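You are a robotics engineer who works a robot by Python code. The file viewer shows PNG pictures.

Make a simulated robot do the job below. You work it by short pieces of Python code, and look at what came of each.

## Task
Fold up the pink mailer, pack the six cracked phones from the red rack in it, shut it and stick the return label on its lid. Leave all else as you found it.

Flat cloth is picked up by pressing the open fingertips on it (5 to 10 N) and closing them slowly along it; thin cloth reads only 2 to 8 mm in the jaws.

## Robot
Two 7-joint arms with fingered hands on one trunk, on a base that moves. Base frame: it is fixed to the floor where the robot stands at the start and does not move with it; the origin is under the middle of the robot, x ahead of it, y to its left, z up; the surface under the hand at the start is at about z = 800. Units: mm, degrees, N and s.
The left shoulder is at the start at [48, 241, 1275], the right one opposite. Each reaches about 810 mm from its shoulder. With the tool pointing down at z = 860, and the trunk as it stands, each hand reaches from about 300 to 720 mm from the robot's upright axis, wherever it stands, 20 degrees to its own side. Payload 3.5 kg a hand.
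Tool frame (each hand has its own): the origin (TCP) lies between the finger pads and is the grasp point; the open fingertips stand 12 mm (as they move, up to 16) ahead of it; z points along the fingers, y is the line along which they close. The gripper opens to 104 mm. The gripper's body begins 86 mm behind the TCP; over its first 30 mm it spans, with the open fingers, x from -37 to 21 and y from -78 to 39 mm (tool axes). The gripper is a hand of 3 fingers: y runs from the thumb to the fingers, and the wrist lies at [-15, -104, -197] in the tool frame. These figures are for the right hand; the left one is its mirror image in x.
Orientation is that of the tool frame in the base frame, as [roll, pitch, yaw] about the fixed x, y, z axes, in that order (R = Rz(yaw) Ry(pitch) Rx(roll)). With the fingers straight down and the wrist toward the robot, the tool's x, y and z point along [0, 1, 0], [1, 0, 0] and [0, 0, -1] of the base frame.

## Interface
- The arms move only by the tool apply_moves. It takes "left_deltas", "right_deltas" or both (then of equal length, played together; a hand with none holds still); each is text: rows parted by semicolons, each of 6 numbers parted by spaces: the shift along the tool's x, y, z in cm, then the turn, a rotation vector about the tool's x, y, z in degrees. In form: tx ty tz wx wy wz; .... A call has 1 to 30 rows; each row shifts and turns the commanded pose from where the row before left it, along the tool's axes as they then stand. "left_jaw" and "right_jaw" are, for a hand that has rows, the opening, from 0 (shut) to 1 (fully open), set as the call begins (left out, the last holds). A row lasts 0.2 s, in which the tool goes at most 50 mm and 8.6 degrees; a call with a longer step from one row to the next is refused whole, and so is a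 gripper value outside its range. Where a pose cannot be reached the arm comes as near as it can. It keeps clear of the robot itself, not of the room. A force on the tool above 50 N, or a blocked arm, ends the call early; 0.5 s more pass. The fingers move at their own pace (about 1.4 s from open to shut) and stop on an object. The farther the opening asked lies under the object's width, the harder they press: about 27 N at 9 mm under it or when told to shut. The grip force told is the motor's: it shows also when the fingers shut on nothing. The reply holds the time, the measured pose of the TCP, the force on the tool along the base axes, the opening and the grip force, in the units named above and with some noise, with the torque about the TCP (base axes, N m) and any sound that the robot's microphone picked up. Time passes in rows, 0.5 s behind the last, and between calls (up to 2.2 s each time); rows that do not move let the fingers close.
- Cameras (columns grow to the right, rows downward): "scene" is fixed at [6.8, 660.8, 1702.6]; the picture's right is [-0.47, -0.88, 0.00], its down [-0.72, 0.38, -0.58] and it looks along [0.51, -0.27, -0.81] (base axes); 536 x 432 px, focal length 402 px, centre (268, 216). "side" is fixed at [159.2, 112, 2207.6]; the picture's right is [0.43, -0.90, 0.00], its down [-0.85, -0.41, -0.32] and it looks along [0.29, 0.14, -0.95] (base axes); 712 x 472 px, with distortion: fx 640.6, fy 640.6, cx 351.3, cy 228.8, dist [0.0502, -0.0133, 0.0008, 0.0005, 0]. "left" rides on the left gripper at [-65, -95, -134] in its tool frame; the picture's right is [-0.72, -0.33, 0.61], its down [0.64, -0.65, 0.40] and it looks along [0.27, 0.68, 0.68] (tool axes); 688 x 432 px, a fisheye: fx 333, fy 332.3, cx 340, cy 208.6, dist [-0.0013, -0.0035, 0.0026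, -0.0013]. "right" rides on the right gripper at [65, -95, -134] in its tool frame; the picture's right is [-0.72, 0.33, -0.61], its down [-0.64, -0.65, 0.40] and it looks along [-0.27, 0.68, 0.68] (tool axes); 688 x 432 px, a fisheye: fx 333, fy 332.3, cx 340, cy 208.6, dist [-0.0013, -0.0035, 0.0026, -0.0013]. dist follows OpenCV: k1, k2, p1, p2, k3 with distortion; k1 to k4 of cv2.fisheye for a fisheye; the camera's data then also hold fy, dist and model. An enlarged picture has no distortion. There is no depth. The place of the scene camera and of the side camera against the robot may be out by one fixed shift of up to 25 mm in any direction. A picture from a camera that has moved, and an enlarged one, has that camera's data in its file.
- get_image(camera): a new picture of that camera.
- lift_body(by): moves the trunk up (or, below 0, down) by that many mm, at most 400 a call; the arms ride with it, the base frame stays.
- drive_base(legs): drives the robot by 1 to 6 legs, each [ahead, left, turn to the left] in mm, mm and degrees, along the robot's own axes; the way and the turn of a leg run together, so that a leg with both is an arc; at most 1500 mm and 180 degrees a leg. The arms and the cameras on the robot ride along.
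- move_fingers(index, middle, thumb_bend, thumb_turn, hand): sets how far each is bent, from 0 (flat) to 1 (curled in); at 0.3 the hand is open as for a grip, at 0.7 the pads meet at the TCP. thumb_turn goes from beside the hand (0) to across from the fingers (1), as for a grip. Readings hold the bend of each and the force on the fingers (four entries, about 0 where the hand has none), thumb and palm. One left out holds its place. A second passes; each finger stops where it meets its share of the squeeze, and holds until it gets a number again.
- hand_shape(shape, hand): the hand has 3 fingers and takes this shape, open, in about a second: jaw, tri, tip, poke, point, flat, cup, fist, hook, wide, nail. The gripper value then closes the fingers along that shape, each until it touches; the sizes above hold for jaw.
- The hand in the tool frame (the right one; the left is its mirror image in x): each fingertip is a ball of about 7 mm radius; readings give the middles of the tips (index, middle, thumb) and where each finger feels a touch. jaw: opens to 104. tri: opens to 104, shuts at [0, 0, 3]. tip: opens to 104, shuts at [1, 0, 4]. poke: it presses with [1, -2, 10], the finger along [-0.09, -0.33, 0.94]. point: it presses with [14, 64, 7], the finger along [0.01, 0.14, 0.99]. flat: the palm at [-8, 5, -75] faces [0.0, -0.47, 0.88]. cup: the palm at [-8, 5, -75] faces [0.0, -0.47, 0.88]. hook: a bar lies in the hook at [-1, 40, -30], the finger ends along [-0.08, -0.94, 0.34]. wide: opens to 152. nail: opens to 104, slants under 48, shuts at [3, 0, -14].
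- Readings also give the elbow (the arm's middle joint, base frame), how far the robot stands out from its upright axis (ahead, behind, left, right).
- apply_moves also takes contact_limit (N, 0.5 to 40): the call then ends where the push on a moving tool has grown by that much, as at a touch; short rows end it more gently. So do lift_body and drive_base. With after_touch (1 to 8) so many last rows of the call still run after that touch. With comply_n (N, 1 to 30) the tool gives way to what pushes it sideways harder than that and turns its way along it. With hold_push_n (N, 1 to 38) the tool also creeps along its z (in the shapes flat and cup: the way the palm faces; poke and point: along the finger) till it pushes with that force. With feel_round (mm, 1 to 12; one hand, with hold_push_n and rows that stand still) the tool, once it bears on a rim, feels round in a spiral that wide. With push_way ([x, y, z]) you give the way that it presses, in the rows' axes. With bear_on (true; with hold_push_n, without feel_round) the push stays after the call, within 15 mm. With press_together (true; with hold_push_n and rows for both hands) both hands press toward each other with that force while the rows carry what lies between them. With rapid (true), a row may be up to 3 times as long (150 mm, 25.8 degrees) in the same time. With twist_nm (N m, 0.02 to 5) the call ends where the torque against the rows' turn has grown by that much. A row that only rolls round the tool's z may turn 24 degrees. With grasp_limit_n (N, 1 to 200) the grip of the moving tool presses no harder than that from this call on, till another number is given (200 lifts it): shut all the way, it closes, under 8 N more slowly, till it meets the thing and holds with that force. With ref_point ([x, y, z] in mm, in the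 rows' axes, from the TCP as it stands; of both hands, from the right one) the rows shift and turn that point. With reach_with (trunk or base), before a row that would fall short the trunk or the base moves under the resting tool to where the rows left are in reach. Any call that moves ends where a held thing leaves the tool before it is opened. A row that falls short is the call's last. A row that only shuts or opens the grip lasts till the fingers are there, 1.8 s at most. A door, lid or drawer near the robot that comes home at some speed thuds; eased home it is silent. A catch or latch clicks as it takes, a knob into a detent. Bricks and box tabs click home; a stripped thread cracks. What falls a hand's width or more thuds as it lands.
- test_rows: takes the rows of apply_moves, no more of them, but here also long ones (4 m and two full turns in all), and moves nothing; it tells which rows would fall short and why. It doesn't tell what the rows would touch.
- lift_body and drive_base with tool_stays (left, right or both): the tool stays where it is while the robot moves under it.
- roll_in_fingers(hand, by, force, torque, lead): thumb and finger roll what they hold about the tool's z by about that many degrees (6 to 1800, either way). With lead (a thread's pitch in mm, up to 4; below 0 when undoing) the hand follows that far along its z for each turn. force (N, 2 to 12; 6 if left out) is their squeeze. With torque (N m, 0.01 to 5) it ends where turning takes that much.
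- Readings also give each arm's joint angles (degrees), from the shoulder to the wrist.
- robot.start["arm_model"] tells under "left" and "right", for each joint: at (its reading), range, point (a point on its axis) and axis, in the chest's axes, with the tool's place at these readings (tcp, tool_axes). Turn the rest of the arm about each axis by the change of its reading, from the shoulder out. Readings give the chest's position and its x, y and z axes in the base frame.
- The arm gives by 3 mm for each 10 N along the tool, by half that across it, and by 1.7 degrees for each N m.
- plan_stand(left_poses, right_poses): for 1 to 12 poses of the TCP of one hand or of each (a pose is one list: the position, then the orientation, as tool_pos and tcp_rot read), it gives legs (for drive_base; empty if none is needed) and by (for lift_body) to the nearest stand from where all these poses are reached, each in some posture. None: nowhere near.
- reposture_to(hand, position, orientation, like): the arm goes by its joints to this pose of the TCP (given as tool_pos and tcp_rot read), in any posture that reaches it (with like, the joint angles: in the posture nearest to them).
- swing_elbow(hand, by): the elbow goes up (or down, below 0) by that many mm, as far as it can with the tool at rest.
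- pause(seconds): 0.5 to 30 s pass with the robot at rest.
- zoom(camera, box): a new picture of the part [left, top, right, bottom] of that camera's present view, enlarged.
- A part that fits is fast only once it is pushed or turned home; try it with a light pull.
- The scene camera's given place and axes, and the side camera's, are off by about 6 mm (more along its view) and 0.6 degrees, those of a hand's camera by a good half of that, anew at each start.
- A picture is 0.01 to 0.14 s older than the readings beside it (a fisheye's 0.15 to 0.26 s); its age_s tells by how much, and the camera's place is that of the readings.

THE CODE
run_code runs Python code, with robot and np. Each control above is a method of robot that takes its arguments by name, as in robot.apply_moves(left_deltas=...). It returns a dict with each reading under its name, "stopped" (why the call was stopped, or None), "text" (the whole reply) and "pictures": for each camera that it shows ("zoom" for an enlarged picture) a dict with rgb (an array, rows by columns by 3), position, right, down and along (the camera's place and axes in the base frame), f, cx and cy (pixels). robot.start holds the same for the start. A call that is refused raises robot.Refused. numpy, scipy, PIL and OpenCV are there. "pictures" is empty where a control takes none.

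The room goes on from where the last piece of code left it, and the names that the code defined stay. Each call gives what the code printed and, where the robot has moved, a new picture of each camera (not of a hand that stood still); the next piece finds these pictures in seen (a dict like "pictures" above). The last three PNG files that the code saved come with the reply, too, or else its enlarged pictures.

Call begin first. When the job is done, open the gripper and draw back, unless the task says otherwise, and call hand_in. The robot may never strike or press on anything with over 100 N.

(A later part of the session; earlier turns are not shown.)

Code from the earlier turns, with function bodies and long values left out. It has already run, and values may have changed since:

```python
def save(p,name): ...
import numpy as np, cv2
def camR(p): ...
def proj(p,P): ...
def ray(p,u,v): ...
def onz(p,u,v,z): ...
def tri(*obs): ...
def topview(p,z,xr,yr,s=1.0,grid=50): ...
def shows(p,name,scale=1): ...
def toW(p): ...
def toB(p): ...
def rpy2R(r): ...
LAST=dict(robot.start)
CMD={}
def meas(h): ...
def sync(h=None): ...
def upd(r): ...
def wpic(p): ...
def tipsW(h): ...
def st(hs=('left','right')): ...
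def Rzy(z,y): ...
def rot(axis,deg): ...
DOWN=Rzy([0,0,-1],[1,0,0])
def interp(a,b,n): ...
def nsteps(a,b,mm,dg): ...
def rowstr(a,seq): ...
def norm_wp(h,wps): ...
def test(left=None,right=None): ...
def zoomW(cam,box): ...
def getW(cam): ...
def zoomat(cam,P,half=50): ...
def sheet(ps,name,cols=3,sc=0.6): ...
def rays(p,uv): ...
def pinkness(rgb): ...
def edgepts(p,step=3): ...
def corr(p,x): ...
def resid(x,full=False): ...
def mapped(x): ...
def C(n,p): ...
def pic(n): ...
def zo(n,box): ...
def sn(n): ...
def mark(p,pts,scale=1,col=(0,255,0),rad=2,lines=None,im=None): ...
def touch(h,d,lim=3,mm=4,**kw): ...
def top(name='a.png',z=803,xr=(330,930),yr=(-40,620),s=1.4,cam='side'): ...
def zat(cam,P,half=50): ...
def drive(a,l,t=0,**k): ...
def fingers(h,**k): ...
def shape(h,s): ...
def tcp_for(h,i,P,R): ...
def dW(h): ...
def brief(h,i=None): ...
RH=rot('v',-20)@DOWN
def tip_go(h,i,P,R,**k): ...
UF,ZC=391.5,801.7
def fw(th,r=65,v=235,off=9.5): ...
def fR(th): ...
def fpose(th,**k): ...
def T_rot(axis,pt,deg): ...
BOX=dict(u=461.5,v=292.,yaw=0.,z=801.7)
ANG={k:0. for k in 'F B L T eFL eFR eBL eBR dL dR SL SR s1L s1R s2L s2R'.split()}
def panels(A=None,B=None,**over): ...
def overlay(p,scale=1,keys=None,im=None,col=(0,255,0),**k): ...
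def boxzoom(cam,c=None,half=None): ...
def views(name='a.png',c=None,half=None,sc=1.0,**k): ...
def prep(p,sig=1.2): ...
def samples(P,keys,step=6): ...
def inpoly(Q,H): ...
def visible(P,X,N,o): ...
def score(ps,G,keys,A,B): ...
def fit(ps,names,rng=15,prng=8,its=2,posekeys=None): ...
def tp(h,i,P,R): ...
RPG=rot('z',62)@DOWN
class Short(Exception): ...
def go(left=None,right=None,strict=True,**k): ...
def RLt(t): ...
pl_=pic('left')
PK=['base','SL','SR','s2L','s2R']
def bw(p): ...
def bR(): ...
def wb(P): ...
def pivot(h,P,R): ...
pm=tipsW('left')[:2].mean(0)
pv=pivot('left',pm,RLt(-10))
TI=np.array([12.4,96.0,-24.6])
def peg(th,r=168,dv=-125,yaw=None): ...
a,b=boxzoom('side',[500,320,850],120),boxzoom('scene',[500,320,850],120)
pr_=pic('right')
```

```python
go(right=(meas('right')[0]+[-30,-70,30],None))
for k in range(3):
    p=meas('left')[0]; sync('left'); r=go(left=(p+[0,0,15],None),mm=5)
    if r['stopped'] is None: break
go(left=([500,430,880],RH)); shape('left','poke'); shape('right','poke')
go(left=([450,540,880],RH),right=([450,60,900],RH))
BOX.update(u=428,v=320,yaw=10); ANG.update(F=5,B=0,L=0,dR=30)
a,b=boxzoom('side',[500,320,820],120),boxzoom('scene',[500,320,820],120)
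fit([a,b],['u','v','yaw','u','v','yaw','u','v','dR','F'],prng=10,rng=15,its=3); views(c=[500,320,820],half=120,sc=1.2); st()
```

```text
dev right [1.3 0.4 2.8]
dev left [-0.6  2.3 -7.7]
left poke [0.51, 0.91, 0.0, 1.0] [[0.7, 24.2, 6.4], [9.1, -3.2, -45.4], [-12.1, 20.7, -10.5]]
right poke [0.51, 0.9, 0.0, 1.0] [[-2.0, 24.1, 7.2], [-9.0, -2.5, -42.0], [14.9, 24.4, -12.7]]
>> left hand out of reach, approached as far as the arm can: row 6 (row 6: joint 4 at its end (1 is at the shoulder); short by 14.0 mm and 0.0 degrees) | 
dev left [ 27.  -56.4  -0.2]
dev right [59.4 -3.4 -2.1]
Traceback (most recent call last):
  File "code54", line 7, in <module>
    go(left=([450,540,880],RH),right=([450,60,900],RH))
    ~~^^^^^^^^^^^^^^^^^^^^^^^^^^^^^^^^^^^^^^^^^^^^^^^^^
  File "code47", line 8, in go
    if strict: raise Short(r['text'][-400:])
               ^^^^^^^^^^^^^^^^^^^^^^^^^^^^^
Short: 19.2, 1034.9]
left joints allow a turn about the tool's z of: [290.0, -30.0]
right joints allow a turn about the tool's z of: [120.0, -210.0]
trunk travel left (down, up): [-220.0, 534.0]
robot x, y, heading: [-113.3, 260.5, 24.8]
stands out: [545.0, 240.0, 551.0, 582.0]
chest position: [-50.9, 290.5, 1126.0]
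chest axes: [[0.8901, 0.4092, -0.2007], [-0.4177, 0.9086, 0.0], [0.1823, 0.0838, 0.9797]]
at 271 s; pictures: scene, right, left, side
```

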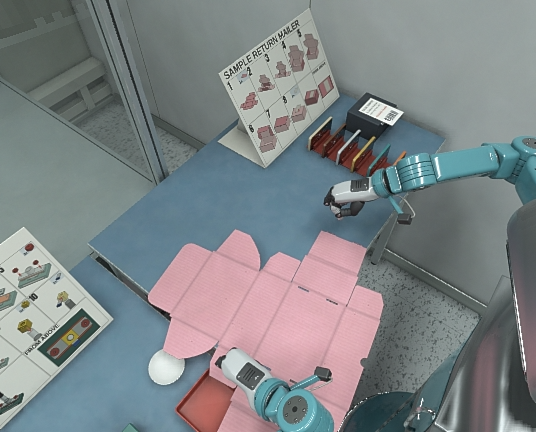

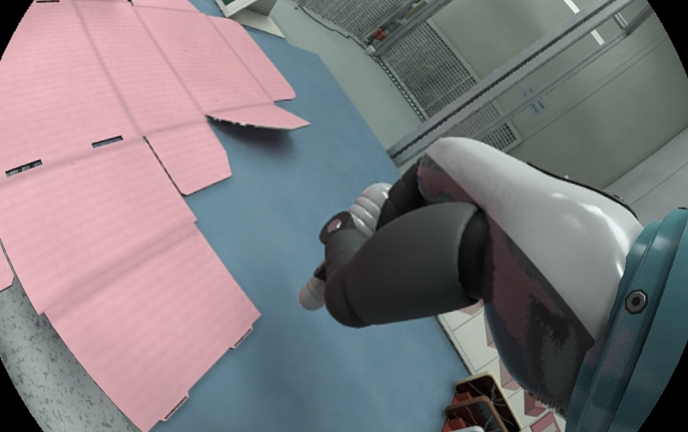

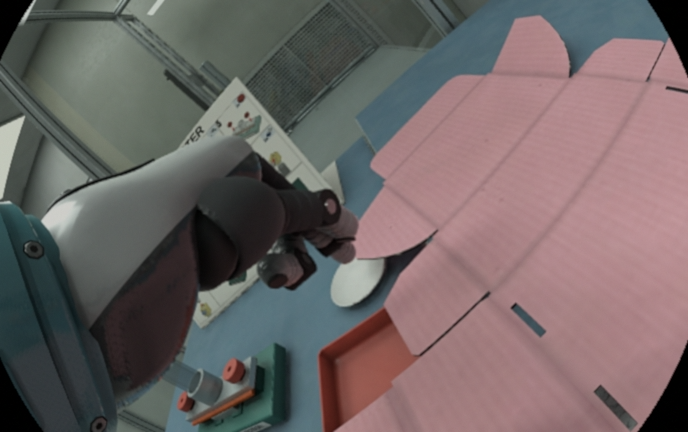

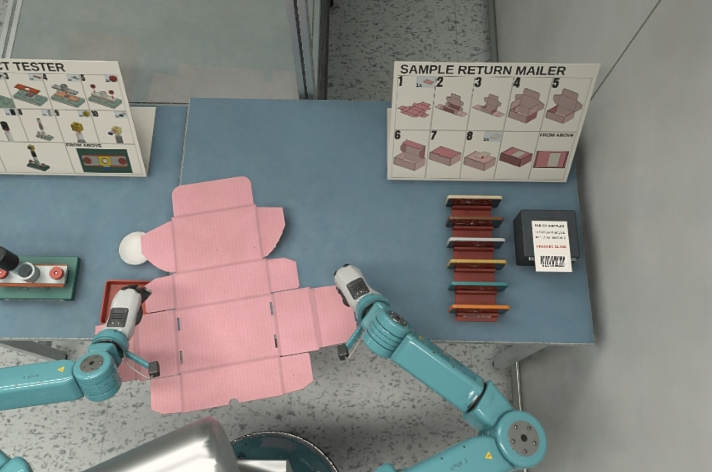

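```python
r=upd(robot.lift_body(by=70)); sync(); drive(-130,0)
def shp(h,s,wait=1.0):
    upd(robot.hand_shape(shape=s,hand=h)); upd(robot.pause(seconds=wait)); print(h,s,LAST[h+'_bend'],LAST[h+'_fingertips'])
for h in ('left','right'): shp(h,'jaw',1.5); shp(h,'poke',1.2)
BOX.update(u=428,v=320,yaw=10); ANG.update(F=5,B=0,L=0,dR=30)
a,b=boxzoom('side',[500,320,820],120),boxzoom('scene',[500,320,820],120)
fit([a,b],['u','v','yaw','u','v','yaw','u','v','dR','F'],prng=10,rng=15,its=3); views(c=[500,320,820],half=120,sc=1.2); st()
```

```text
base [-125.6  282.8] -0.2 None
left jaw [0.3, 0.3, 0.34, 0.97] [[-5.6, 58.8, 2.9], [11.0, 58.4, 4.1], [0.6, -60.9, 1.1]]
left poke [0.71, 0.93, 1.0, 1.0] [[-2.0, 0.8, 3.4], [9.4, -3.2, -46.5], [-5.7, -2.4, -41.1]]
right jaw [0.31, 0.3, 0.34, 0.97] [[6.4, 56.7, 3.8], [-10.7, 59.0, 4.9], [-0.9, -60.0, 1.9]]
right poke [0.71, 0.93, 1.0, 1.0] [[2.7, -0.3, 3.5], [-9.0, -4.2, -47.5], [5.5, -2.3, -40.9]]
{'u': 424.2, 'v': 320.9, 'yaw': 10.3, 'z': 801.7} {'F': 9.4, 'dR': 33.3}
left p [345.4 484.  950.3] z [0.34, -0.0, -0.94] y [0.94, -0.0, 0.34] F [ 1.3  0.1 -0.9] w 0.0 gf 0.1 ff [0.0, 0.0, 0.1, 0.0, 0.0, 0.0] poke
   tips [[347.3, 482.0, 947.4], [326.4, 493.4, 992.9], [329.0, 478.3, 988.1]] q [34.7, 48.0, -43.3, 139.2, 7.1, -84.9, 60.0] elb [  59.6  737.4 1009.7]
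right p [376.2  56.6 967.5] z [0.21, 0.05, -0.98] y [0.87, 0.44, 0.21] F [0.3 0.4 0.3] w 0.2 gf 0.1 ff [0.0, 0.1, 0.0, 0.1, 0.0, 0.0] poke
   tips [[375.5, 59.1, 963.9], [366.4, 44.4, 1013.4], [363.1, 58.5, 1006.6]] q [44.7, 59.1, -38.0, 124.9, 48.1, -62.3, 26.1] elb [  62.1 -207.7 1069.3]
t 285.9 stopped None
at 286 s; pictures: scene, right, left, side, a.png
```

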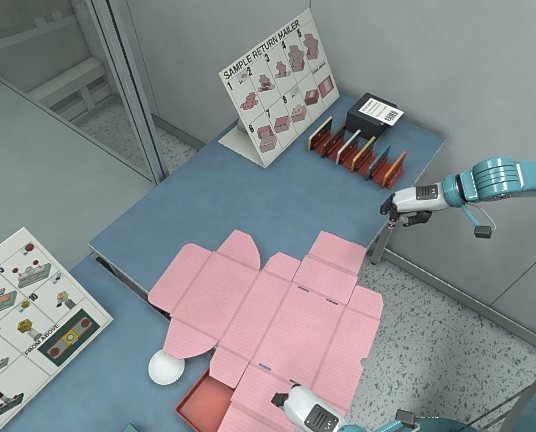

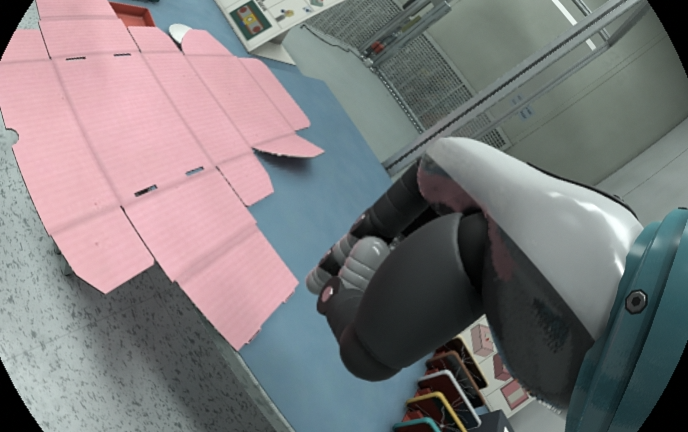

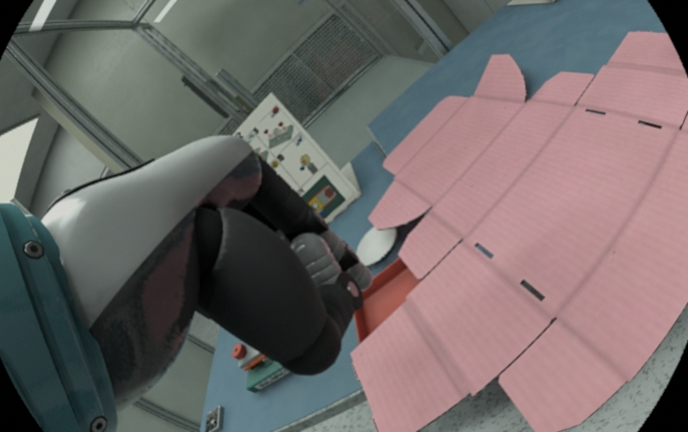

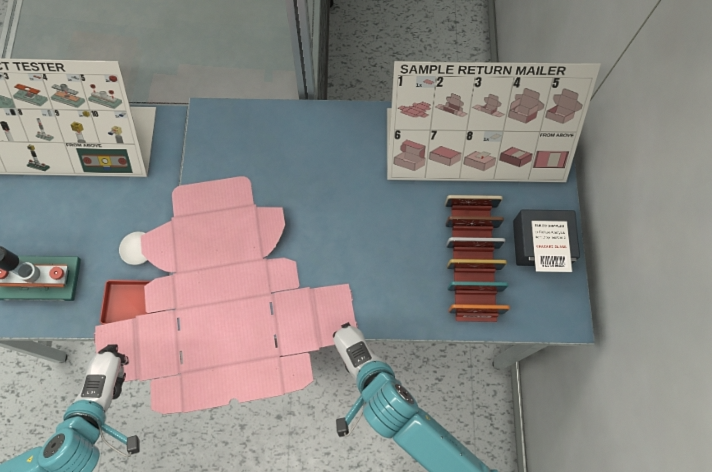

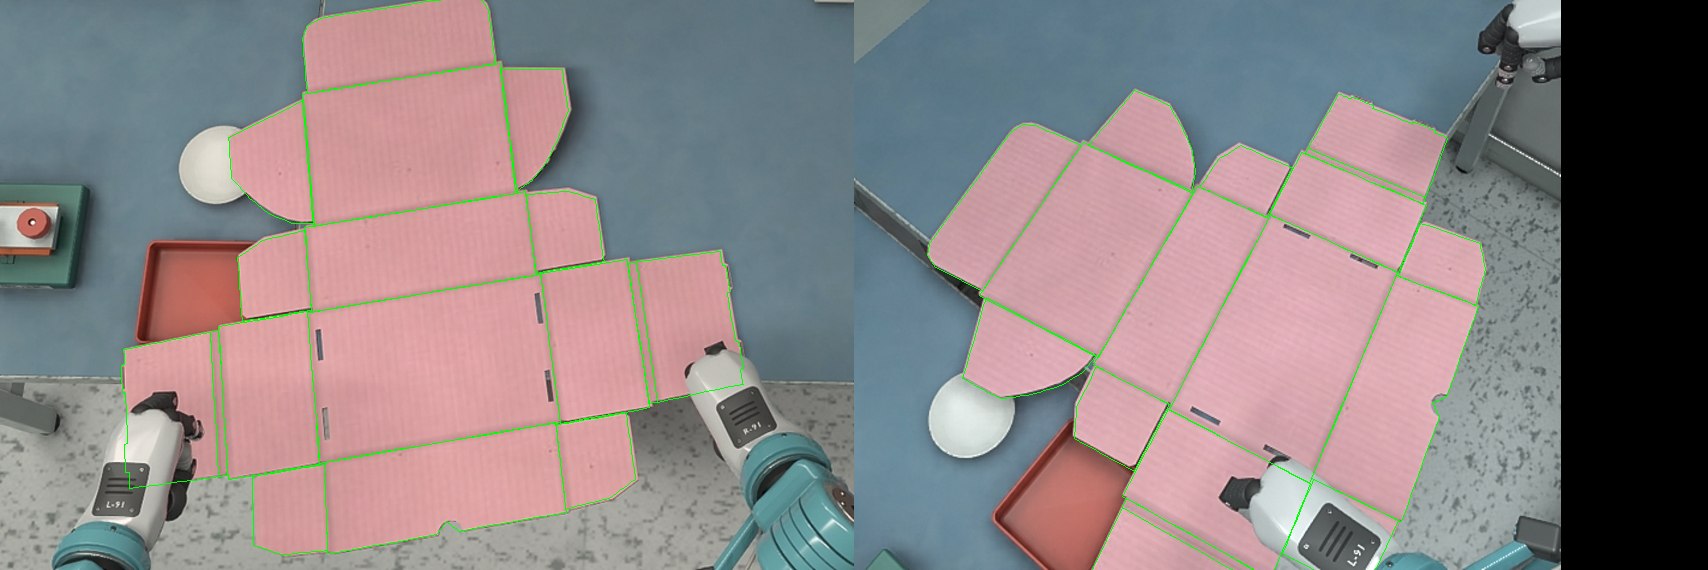

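```python
eL=bw([-65.5,240,0]); eR=bw([-65.5,-240,0]); print(eL,eR)
test(left=[tp('left',0,[eL[0]-20,eL[1],860],RH),tp('left',0,[eL[0]-20,eL[1],801],RH)])
go(left=tp('left',0,[eL[0]-20,eL[1],850],RH),right=tp('right',0,[eR[0]-20,eR[1],850],RH))
go(left=tp('left',0,[eL[0]-20,eL[1],801],RH),right=tp('right',0,[eR[0]-20,eR[1],807],RH),mm=10); brief('left',0); brief('right',0)
go(left=tp('left',0,[385,548,801],RH),right=tp('right',0,[399,68,807],RH),mm=5); brief('left',0); brief('right',0)
go(left=tp('left',0,[422,548,801],RH),right=tp('right',0,[422,68,807.3],RH),mm=4); brief('left',0); brief('right',0)
go(left=[tp('left',0,[412,548,805],RH),tp('left',0,[412,560,860],RH)],right=[tp('right',0,[412,68,810],RH),tp('right',0,[412,50,860],RH)])
BOX.update(u=493,v=308,yaw=0)
a,b=boxzoom('side',[540,320,820],120),boxzoom('scene',[540,320,820],120)
fit([a,b],['v','u','yaw','u','v','yaw','u','v'],prng=14,rng=15,its=3); views(c=[540,320,820],half=120,sc=1.2);
```

```text
[316.7 545.2   0. ] [402.9  73.    0. ]
every row is in reach
left fingertips at the last pose, as now bent (base frame): [[41.0, 619.0, 800.0], [17.0, 620.0, 846.0], [25.0, 607.0, 840.0]]
left tip [297.  545.1 801.1] F [ 0.6  0.4 -0.9] ff [0.0, 0.1, 0.0, 0.0, 0.0, 0.0] 
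right tip [383.4  72.8 807.6] F [0.3 0.3 0.5] ff [0.0, 0.1, 0.0, 0.0, 0.1, 0.0] 
left tip [385.1 550.9 801.7] F [-0.1 -0.  -1. ] ff [0.1, 0.0, 0.0, 0.0, 0.1, 0.0] 
right tip [400.1  67.1 807.4] F [0.  0.  0.6] ff [0.1, 0.0, 0.1, 0.0, 0.1, 0.0] 
left tip [423.4 547.5 799.7] F [-0.6 -1.3 -0.4] ff [0.0, 0.0, 0.0, 0.0, 0.2, 0.0] 
right tip [420.3  66.5 808.6] F [-0.5 -0.6  0.1] ff [0.2, 0.0, 0.0, 0.0, 0.0, 0.0] 
{'u': 490.7, 'v': 322.4, 'yaw': -0.3, 'z': 801.7} {'F': 9.4, 'dR': 33.3}
at 296 s; pictures: scene, right, left, side, a.png
```

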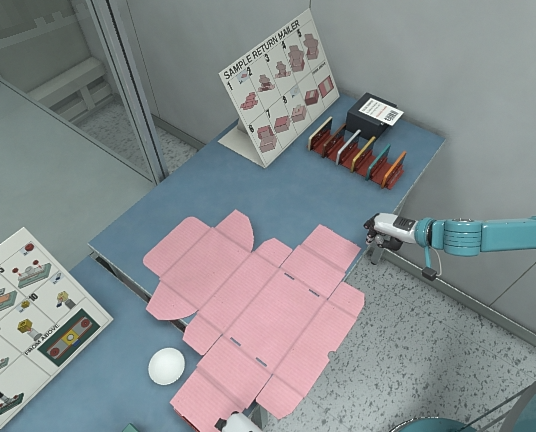

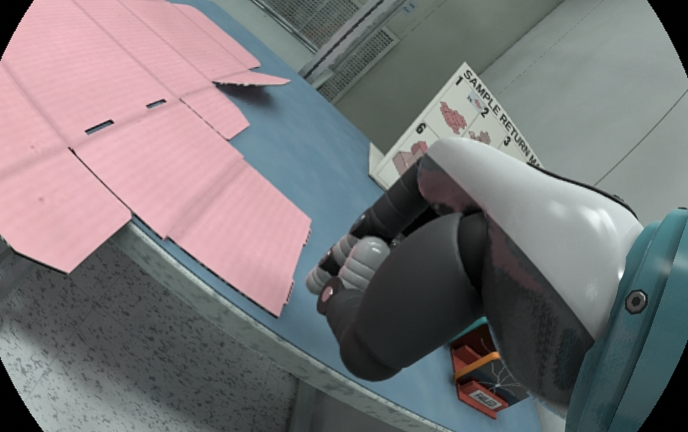

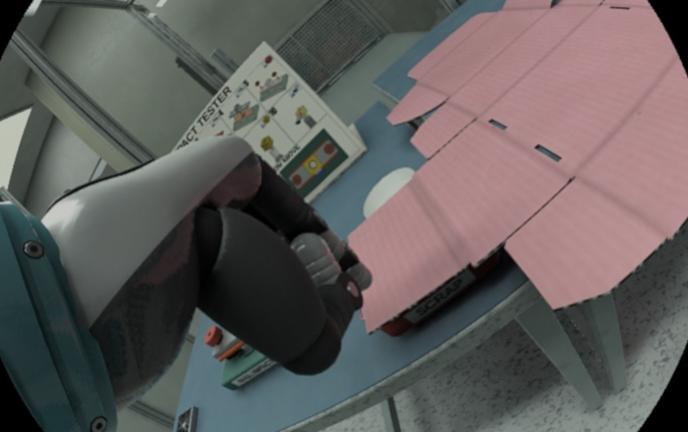

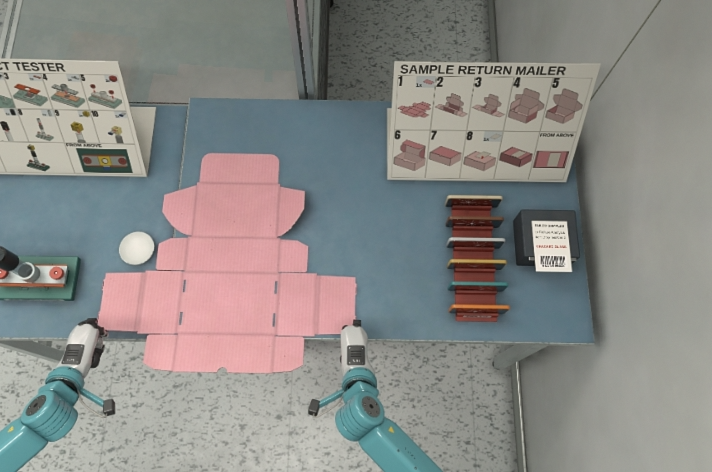

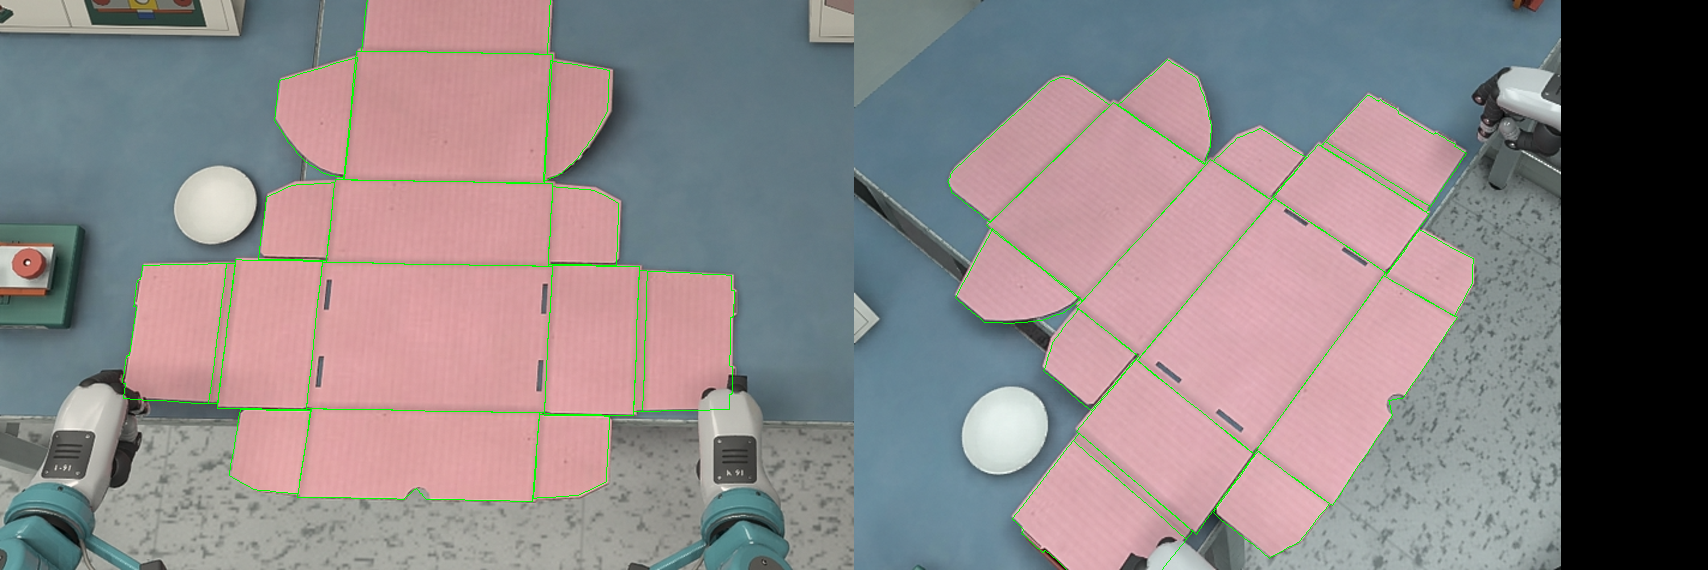

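```python
go(left=([450,480,920],RH),right=([450,60,940],RH))
for h in ('left','right'): shp(h,'jaw',1.0)
shp('left','flat',1.5); shp('right','flat',0.5); fingers('right',thumb_bend=0.0,thumb_turn=0.0); upd(robot.pause(seconds=1.5)); print(LAST['right_fingertips'])
drive(235,0)
RHL=rot('z',-35)@rot('v',-3)@DOWN
def RPy(y,t=4): return rot('z',y)@rot('v',-t)@DOWN
TI=np.array(LAST['right_fingertips'][0]); TM=np.array(LAST['right_fingertips'][1])
test(left=[tp('left',1,bw([15,-15,860]),RHL),tp('left',1,bw([15,-15,805]),RHL)])
test(right=[tp('right',1,bw([245,-190,880]),RPy(78)),tp('right',1,bw([245,-190,807]),RPy(78)),tp('right',1,bw([250,-75,807]),RPy(78)),tp('right',1,bw([190,-75,930]),RPy(85)),tp('right',1,bw([80,-75,980]),RPy(100)),tp('right',1,bw([-30,-75,950]),RPy(100))])
st()
```

```text
dev left [ 1.3  1.5 -2.3]
left jaw [0.31, 0.3, 0.34, 0.97] [[-6.1, 57.9, 2.7], [11.8, 58.5, 4.1], [0.2, -59.1, 2.1]]
right jaw [0.31, 0.3, 0.34, 0.97] [[5.9, 57.8, 3.4], [-10.7, 58.7, 4.4], [-0.5, -59.0, 1.7]]
left flat [0.01, 0.0, 0.32, 0.0] [[-11.5, 93.7, -21.2], [10.0, 106.4, -20.5], [-42.4, 56.3, -47.0]]
right flat [0.0, 0.0, 0.32, 0.01] [[11.7, 96.1, -24.4], [-11.2, 105.4, -18.2], [41.1, 57.4, -46.0]]
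right [0.0, 0.0, 0.33, 0.03] [[11.7, 96.1, -24.4], [-11.2, 105.4, -18.2], [107.1, -17.4, -75.2]]
[[11.7, 96.1, -24.4], [-11.2, 105.4, -18.2], [107.0, -45.1, -89.8]]
base [105.3 282.5] 0.2 None
every row is in reach
left fingertips at the last pose, as now bent (base frame): [[314.0, 472.0, 805.0], [331.0, 491.0, 804.0], [271.0, 450.0, 829.0]]
every row is in reach
right fingertips at the last pose, as now bent (base frame): [[300.0, 397.0, 955.0], [313.0, 419.0, 951.0], [305.0, 224.0, 1010.0]]
left p [681.8 483.2 918.9] z [0.34, 0.0, -0.94] y [0.94, 0.01, 0.34] F [0.2 0.5 0.2] w 0.0 gf 0.1 ff [0.1, 0.0, 0.0, 0.0, 0.1, 0.1] flat
   tips [[761.4, 473.9, 970.1], [774.6, 494.2, 974.6], [718.8, 443.4, 982.8]] q [45.2, 40.1, -48.3, 113.7, 9.3, -71.2, 56.3] elb [ 340.1  704.8 1009.9]
right p [683.5  61.2 939.3] z [0.34, 0.0, -0.94] y [0.94, 0.01, 0.34] F [-0.8  0.   0.9] w 167.7 gf 0.1 ff [0.0, 0.0, 0.0, 0.0, 0.0, 0.0] fingers
   tips [[765.4, 73.5, 995.1], [776.4, 50.6, 992.5], [609.9, 168.0, 1008.1]] q [41.6, 41.1, -38.9, 115.7, 13.6, -71.4, 48.4] elb [ 327.2 -141.3 1008.2]
t 312.3 stopped None
at 312 s; pictures: scene, right, left, side
```

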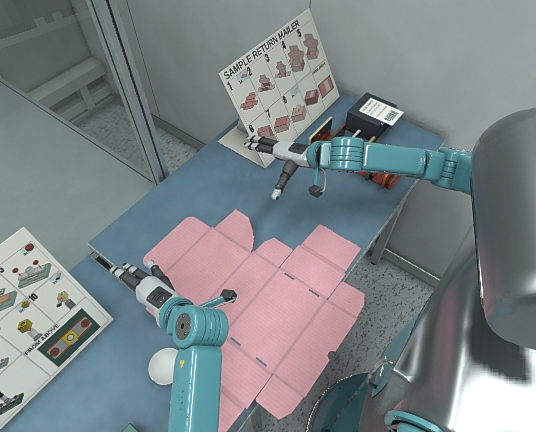

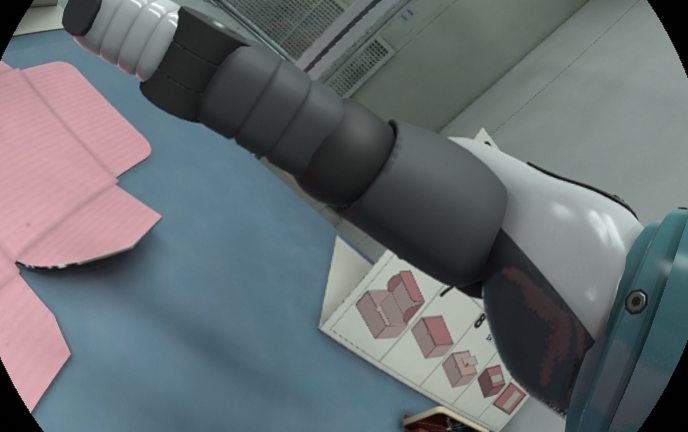

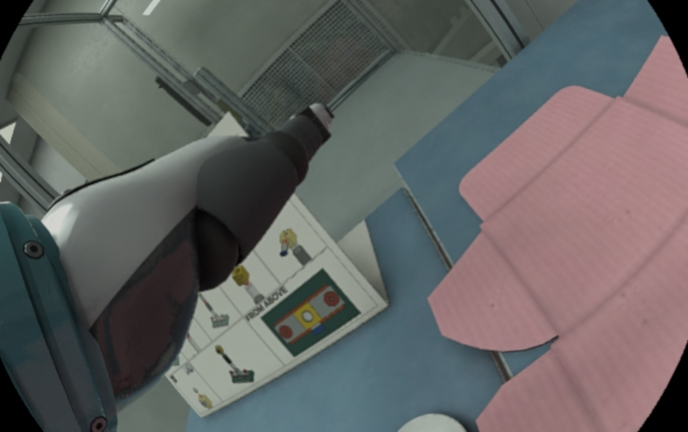

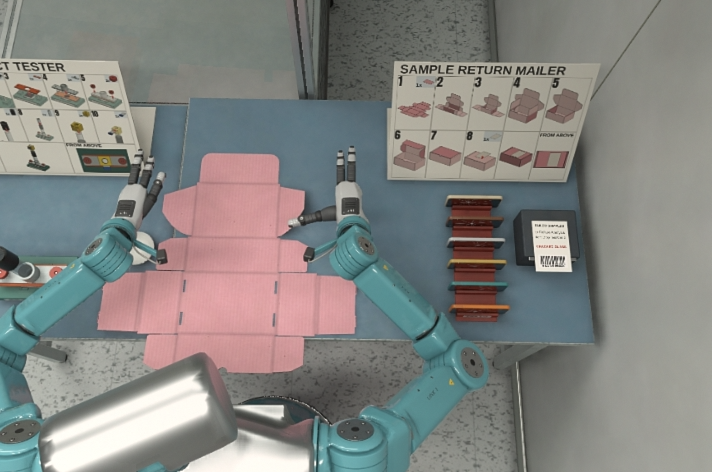

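```python
go(left=tp('left',1,bw([60,0,880]),RHL),right=tp('right',1,bw([245,-185,900]),RPy(78)))
go(left=tp('left',1,bw([15,-15,820]),RHL),right=tp('right',1,bw([245,-185,820]),RPy(78)),mm=12)
touch('left',[0,0,-16],2,2)
go(left=CMD['left'],hold=8,hold_push_n=14,push_way=dW('left'),bear_on=True,auto=False)
touch('right',[0,0,-18],1.5,2); go(right=(CMD['right'][0]+[0,0,1.0],None),auto=False); st()
```

```text
>> stopped in row 8 (left hand): the force on the tool changed by as much as was asked
>> stopped in row 10 (right hand): the force on the tool changed by as much as was asked
left p [418.7 356.9 775.7] z [0.1, -0.07, -0.99] y [0.81, -0.57, 0.12] F [ 3.4 -1.2 15.5] w 0.0 gf 0.0 ff [2.1, 13.2, 0.0, 0.2, 0.0, 0.1] flat
   tips [[486.2, 295.3, 808.6], [509.6, 306.9, 807.0], [436.7, 295.3, 829.8]] q [21.9, 43.1, -69.7, 132.0, -3.0, -61.7, 47.2] elb [243.  711.6 961.9]
right p [702.2  37.6 778.5] z [0.02, 0.07, -1.0] y [0.21, 0.98, 0.07] F [0.2 0.6 0. ] w 167.8 gf 0.5 ff [0.0, 0.6, 0.0, 0.0, 0.0, 0.0] fingers
   tips [[710.4, 132.0, 810.0], [734.9, 138.1, 806.2], [586.2, 9.2, 864.2]] q [65.3, 22.4, -47.7, 27.0, 94.8, -72.0, -92.2] elb [ 429.8  -50.2 1054.1]
t 324.9 stopped None
at 325 s; pictures: scene, right, left, side
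```

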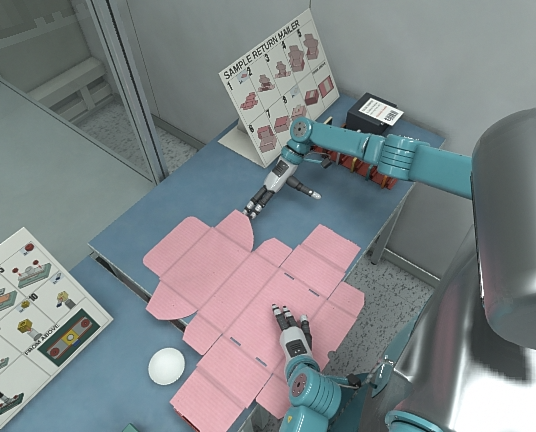

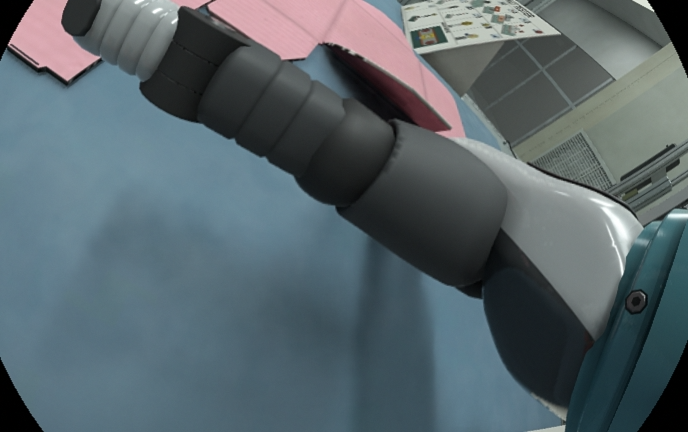

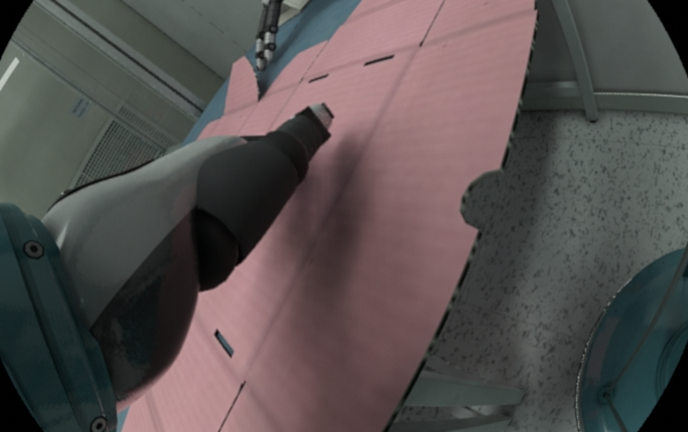

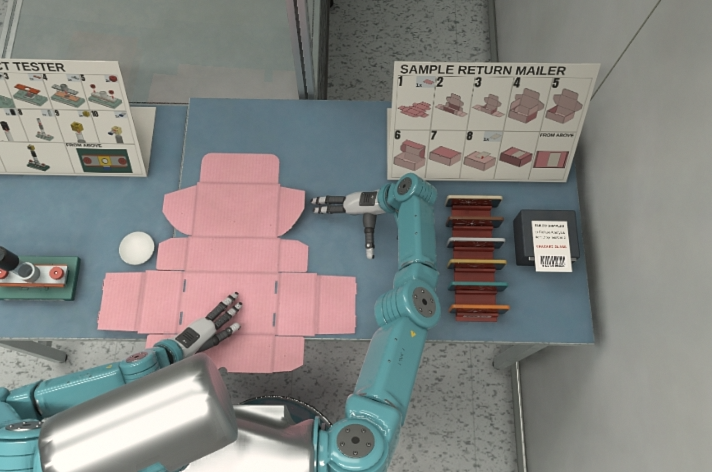

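```python
p0=CMD['right'][0].copy()
for dv in (55,75,92,108):
    go(right=(p0+[dv*0.08,dv,0.3],None),mm=4,auto=False); brief('right',1); brief('left',1)
ANG.update(B=5)
a,b=boxzoom('side',[580,300,820],120),boxzoom('scene',[580,300,820],120)
fit([a,b],['u','v','yaw','B','dR'],prng=6,rng=10,its=2,posekeys=PK); views(c=[580,300,820],half=120,sc=1.2);
```

```text
right tip [738.2 193.8 806.3] F [ 0.3 -1.2  0.8] ff [0.0, 1.3, 0.0, 0.0, 0.1, 0.0] 
left tip [509.4 306.7 806.7] F [ 2.4 -1.9 13.7] ff [0.0, 14.3, 0.0, 0.0, 0.0, 0.1] 
right tip [742.  211.5 807. ] F [-0.7 -1.3  1.8] ff [0.1, 3.4, 0.0, 0.1, 0.1, 0.1] 
left tip [508.7 306.5 807.4] F [ 1.8 -2.  14. ] ff [0.0, 13.8, 0.1, 0.0, 0.0, 0.0] 
right tip [742.3 228.8 806.6] F [-0.3 -2.4 -0.2] ff [1.2, 2.2, 0.1, 0.1, 0.0, 0.0] 
left tip [508.8 307.  806.7] F [ 1.4 -1.  14.8] ff [0.0, 14.8, 0.0, 0.1, 0.0, 0.1] 
right tip [742.9 245.4 807.3] F [ 0.1 -2.9 -0.3] ff [0.5, 2.5, 0.0, 0.2, 0.1, 0.0] 
left tip [508.4 306.6 806.2] F [ 0.9 -0.9 14. ] ff [0.0, 14.4, 0.1, 0.0, 0.1, 0.0] 
{'u': 492.2, 'v': 319.2, 'yaw': 0.2, 'z': 801.7} {'F': 9.4, 'B': 12.8, 'dR': 43.3}
at 333 s; pictures: scene, right, left, side, a.png
```

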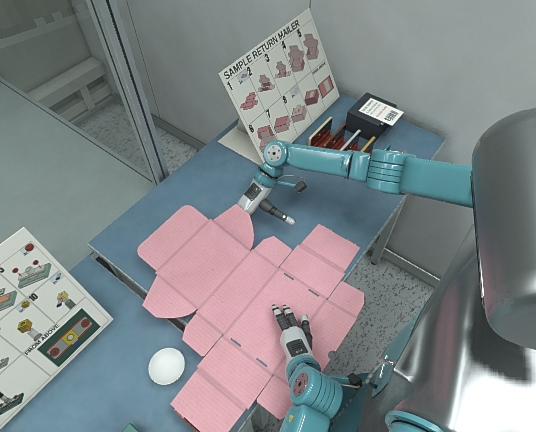

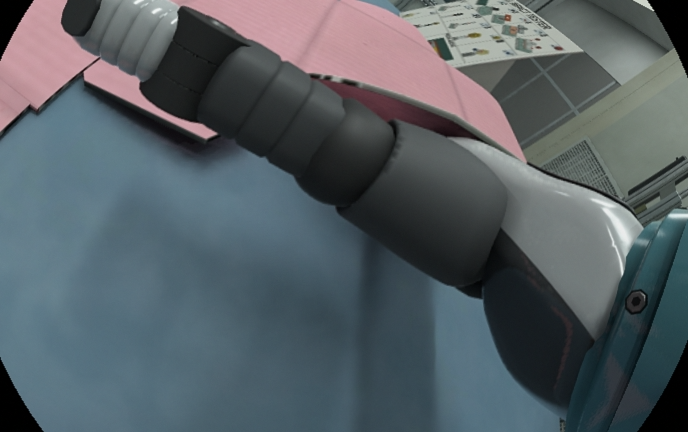

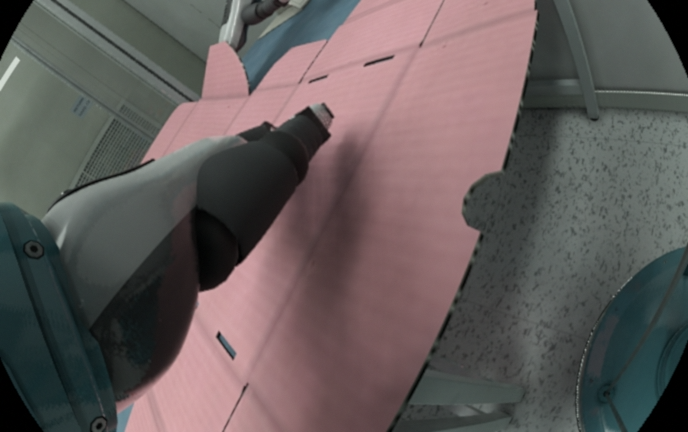

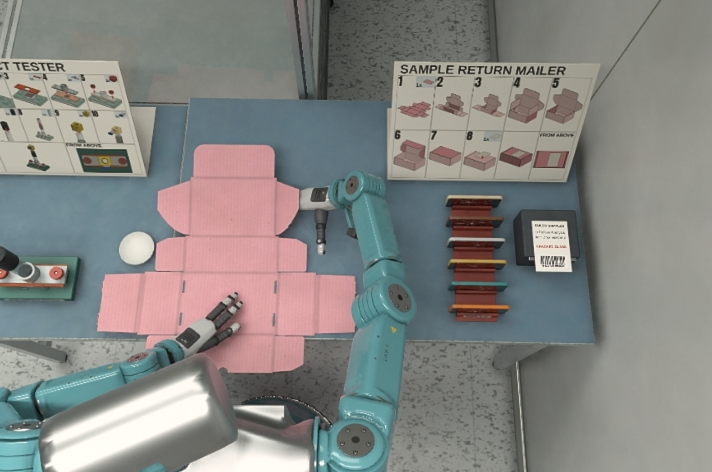

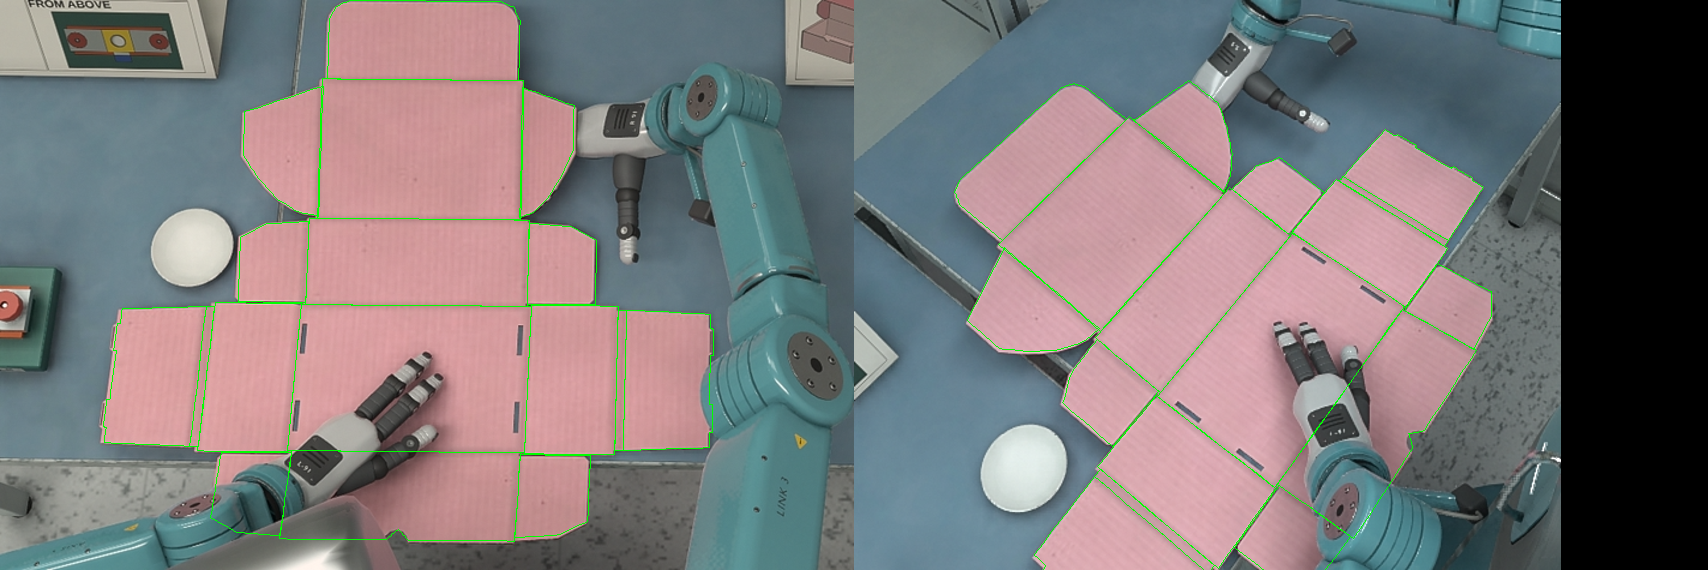

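```python
def peg(th,r=160):
    t=np.radians(th); R=RPy(np.interp(th,[10,40,80],[78,84,98]),np.interp(th,[10,40],[4,10])); dv=np.interp(th,[10,50,80],[-78,-68,-58])
    return (bw([70+r*np.cos(t)+10*np.sin(t),dv,ZC+r*np.sin(t)-10*np.cos(t)])-R@TI,R)
test(right=[peg(t) for t in (15,30,45,60,80,100,115,130)])
for th in (15,30,45,60,80,100):
    go(right=peg(th),mm=8,hold=1); brief('right',0); brief('left',1)
ANG.update(B=92,L=12)
CB=[520,300,900]
a,b=boxzoom('side',CB,120),boxzoom('scene',CB,120)
fit([a,b],['u','v','yaw','B','L','B','L','dR'],prng=6,rng=12,its=3,posekeys=PK); views(c=CB,half=120,sc=1.2);
```

```text
every row is in reach
right fingertips at the last pose, as now bent (base frame): [[316.0, 435.0, 928.0], [329.0, 456.0, 926.0], [317.0, 256.0, 969.0]]
right tip [720.6 242.2 829.5] F [-1.1 -0.7 -3. ] ff [2.0, 0.0, 0.0, 0.0, 0.0, 0.1] 
left tip [507.8 309.4 807.6] F [ 0.9  0.5 15.1] ff [0.1, 15.0, 0.0, 0.0, 0.0, 0.0] 
right tip [706.5 247.6 868.2] F [-0.4 -1.6 -1.9] ff [2.4, 0.1, 0.0, 0.1, 0.0, 0.0] 
left tip [507.8 309.2 808. ] F [ 1.5  1.4 13.7] ff [0.0, 13.9, 0.0, 0.1, 0.0, 0.0] 
right tip [684.5 249.8 906.2] F [ 1.1 -1.  -2.3] ff [1.7, 0.1, 0.0, 0.0, 0.0, 0.0] 
left tip [507.4 309.5 807.9] F [ 1.   1.1 13.3] ff [0.0, 14.3, 0.1, 0.1, 0.0, 0.1] 
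right tip [653.5 256.2 933.6] F [ 1.1 -1.  -1.9] ff [2.0, 0.0, 0.0, 0.0, 0.0, 0.0] 
left tip [508.2 309.6 807.7] F [ 0.3  1.1 15.4] ff [0.0, 14.7, 0.1, 0.1, 0.1, 0.0] 
right tip [603.  262.8 954. ] F [ 1.3  0.6 -0.6] ff [1.3, 0.0, 0.1, 0.0, 0.1, 0.0] 
left tip [506.8 308.4 807.2] F [ 0.7  1.  13.7] ff [0.0, 14.0, 0.0, 0.0, 0.0, 0.0] 
right tip [544.4 261.1 959.5] F [ 0.6 -0.3  0.2] ff [1.2, 0.0, 0.1, 0.0, 0.0, 0.1] 
left tip [507.6 307.8 806.4] F [-0.6  1.1 14.9] ff [0.1, 14.7, 0.1, 0.0, 0.0, 0.0] 
{'u': 493.3, 'v': 320.3, 'yaw': 1.2, 'z': 801.7} {'F': 9.4, 'B': 96.4, 'L': 5.9, 'dR': 34.8}
at 342 s; pictures: scene, right, side, a.png
```

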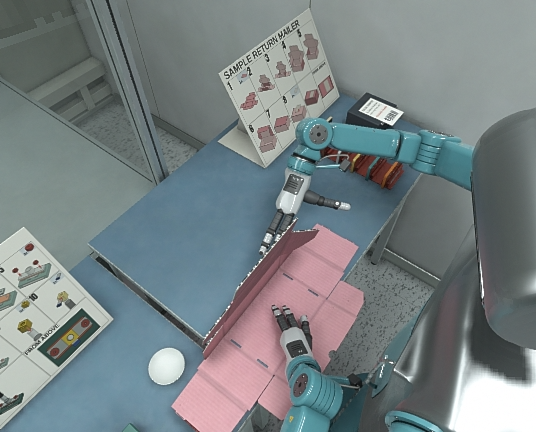

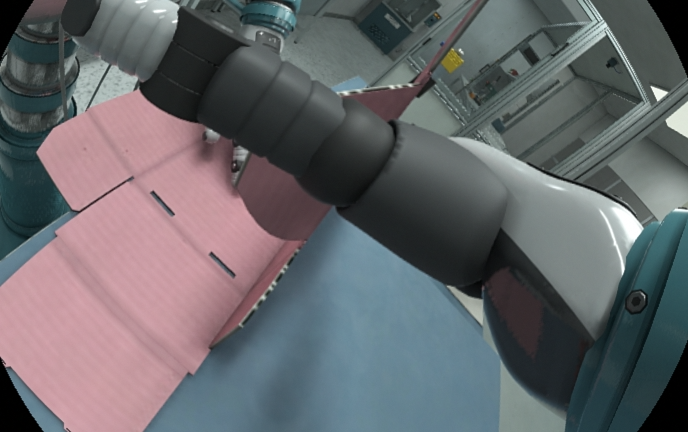

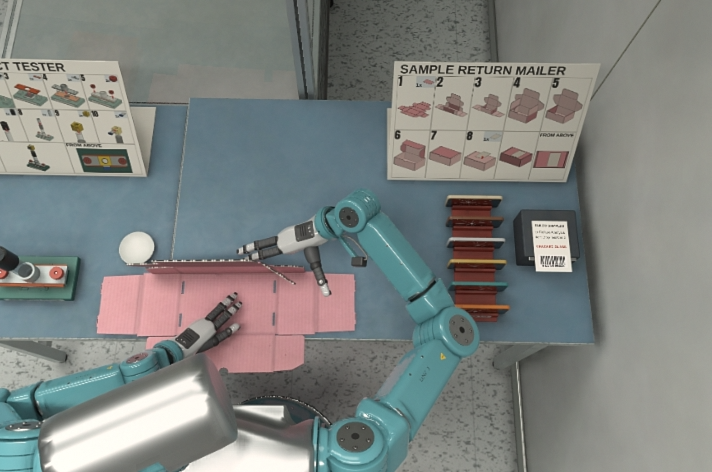

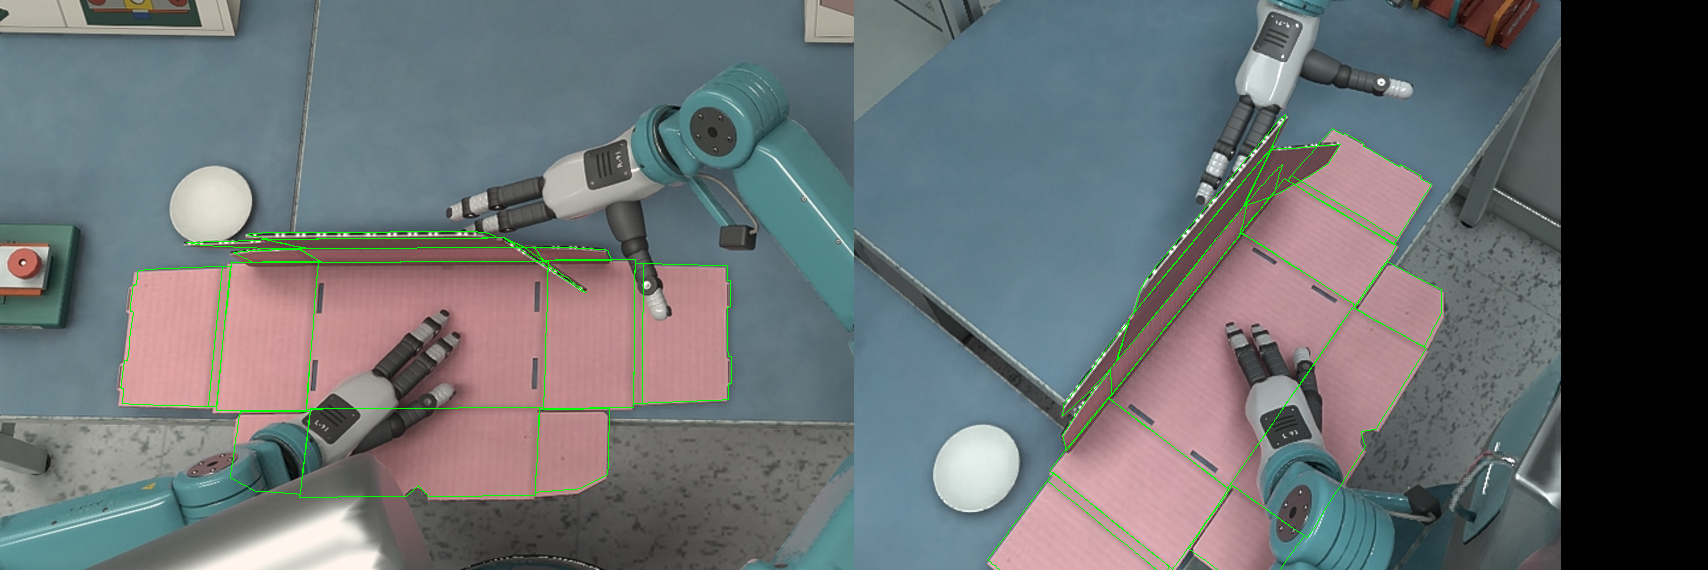

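```python
def look(names,c=None,name='a.png',hands=(),rng=12,prng=4,half=120,its=3):
    c=c if c is not None else CB
    a,b=boxzoom('side',c,half),boxzoom('scene',c,half); hp=[pic(h) for h in hands]
    fit([a,b]+hp,names,prng=prng,rng=rng,its=its,posekeys=PK)
    ims=[np.array(overlay(a,1.1)),np.array(overlay(b,1.21))]+[np.array(overlay(p,1.0)) for p in hp]
    if name: sheet(ims,name,2,1)
    return a,b,hp
for th in (115,127):
    go(right=peg(th),mm=8,hold=1); brief('right',0); brief('left',1)
ANG.update(B=122,L=7); look(['B','L','B','L']); print(LAST['clock'])
go(right=[peg(t) for t in (115,100,85,70)],mm=10,hold=1); brief('right',0)
ANG.update(B=82,L=0); look(['B','L','B','L'],name='b.png',rng=20); print(LAST['clock'])
```

```text
right tip [509.9 262.6 953.6] F [ 1.1  0.6 -0.3] ff [1.0, 0.0, 0.1, 0.0, 0.0, 0.0] 
left tip [508.1 307.9 806.6] F [ 0.7  1.9 14.9] ff [0.0, 14.9, 0.0, 0.0, 0.1, 0.1] 
right tip [476.6 260.2 935.1] F [1.1 0.3 0.4] ff [1.2, 0.1, 0.0, 0.0, 0.1, 0.0] 
left tip [507.6 307.6 807.4] F [-0.1  1.  15.3] ff [0.0, 14.8, 0.1, 0.0, 0.1, 0.0] 
{'u': 493.3, 'v': 320.3, 'yaw': 1.2, 'z': 801.7} {'F': 9.4, 'B': 107.0, 'L': -2.5, 'dR': 34.8}
345.2
right tip [629.5 262.4 949.4] F [ 0.3 -0.6  0.3] ff [0.1, 0.0, 0.0, 0.0, 0.0, 0.0] 
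{'u': 493.3, 'v': 320.3, 'yaw': 1.2, 'z': 801.7} {'F': 9.4, 'B': 80.6, 'L': -2.0, 'dR': 34.8}
349.2
at 349 s; pictures: scene, right, side, a.png, b.png
```

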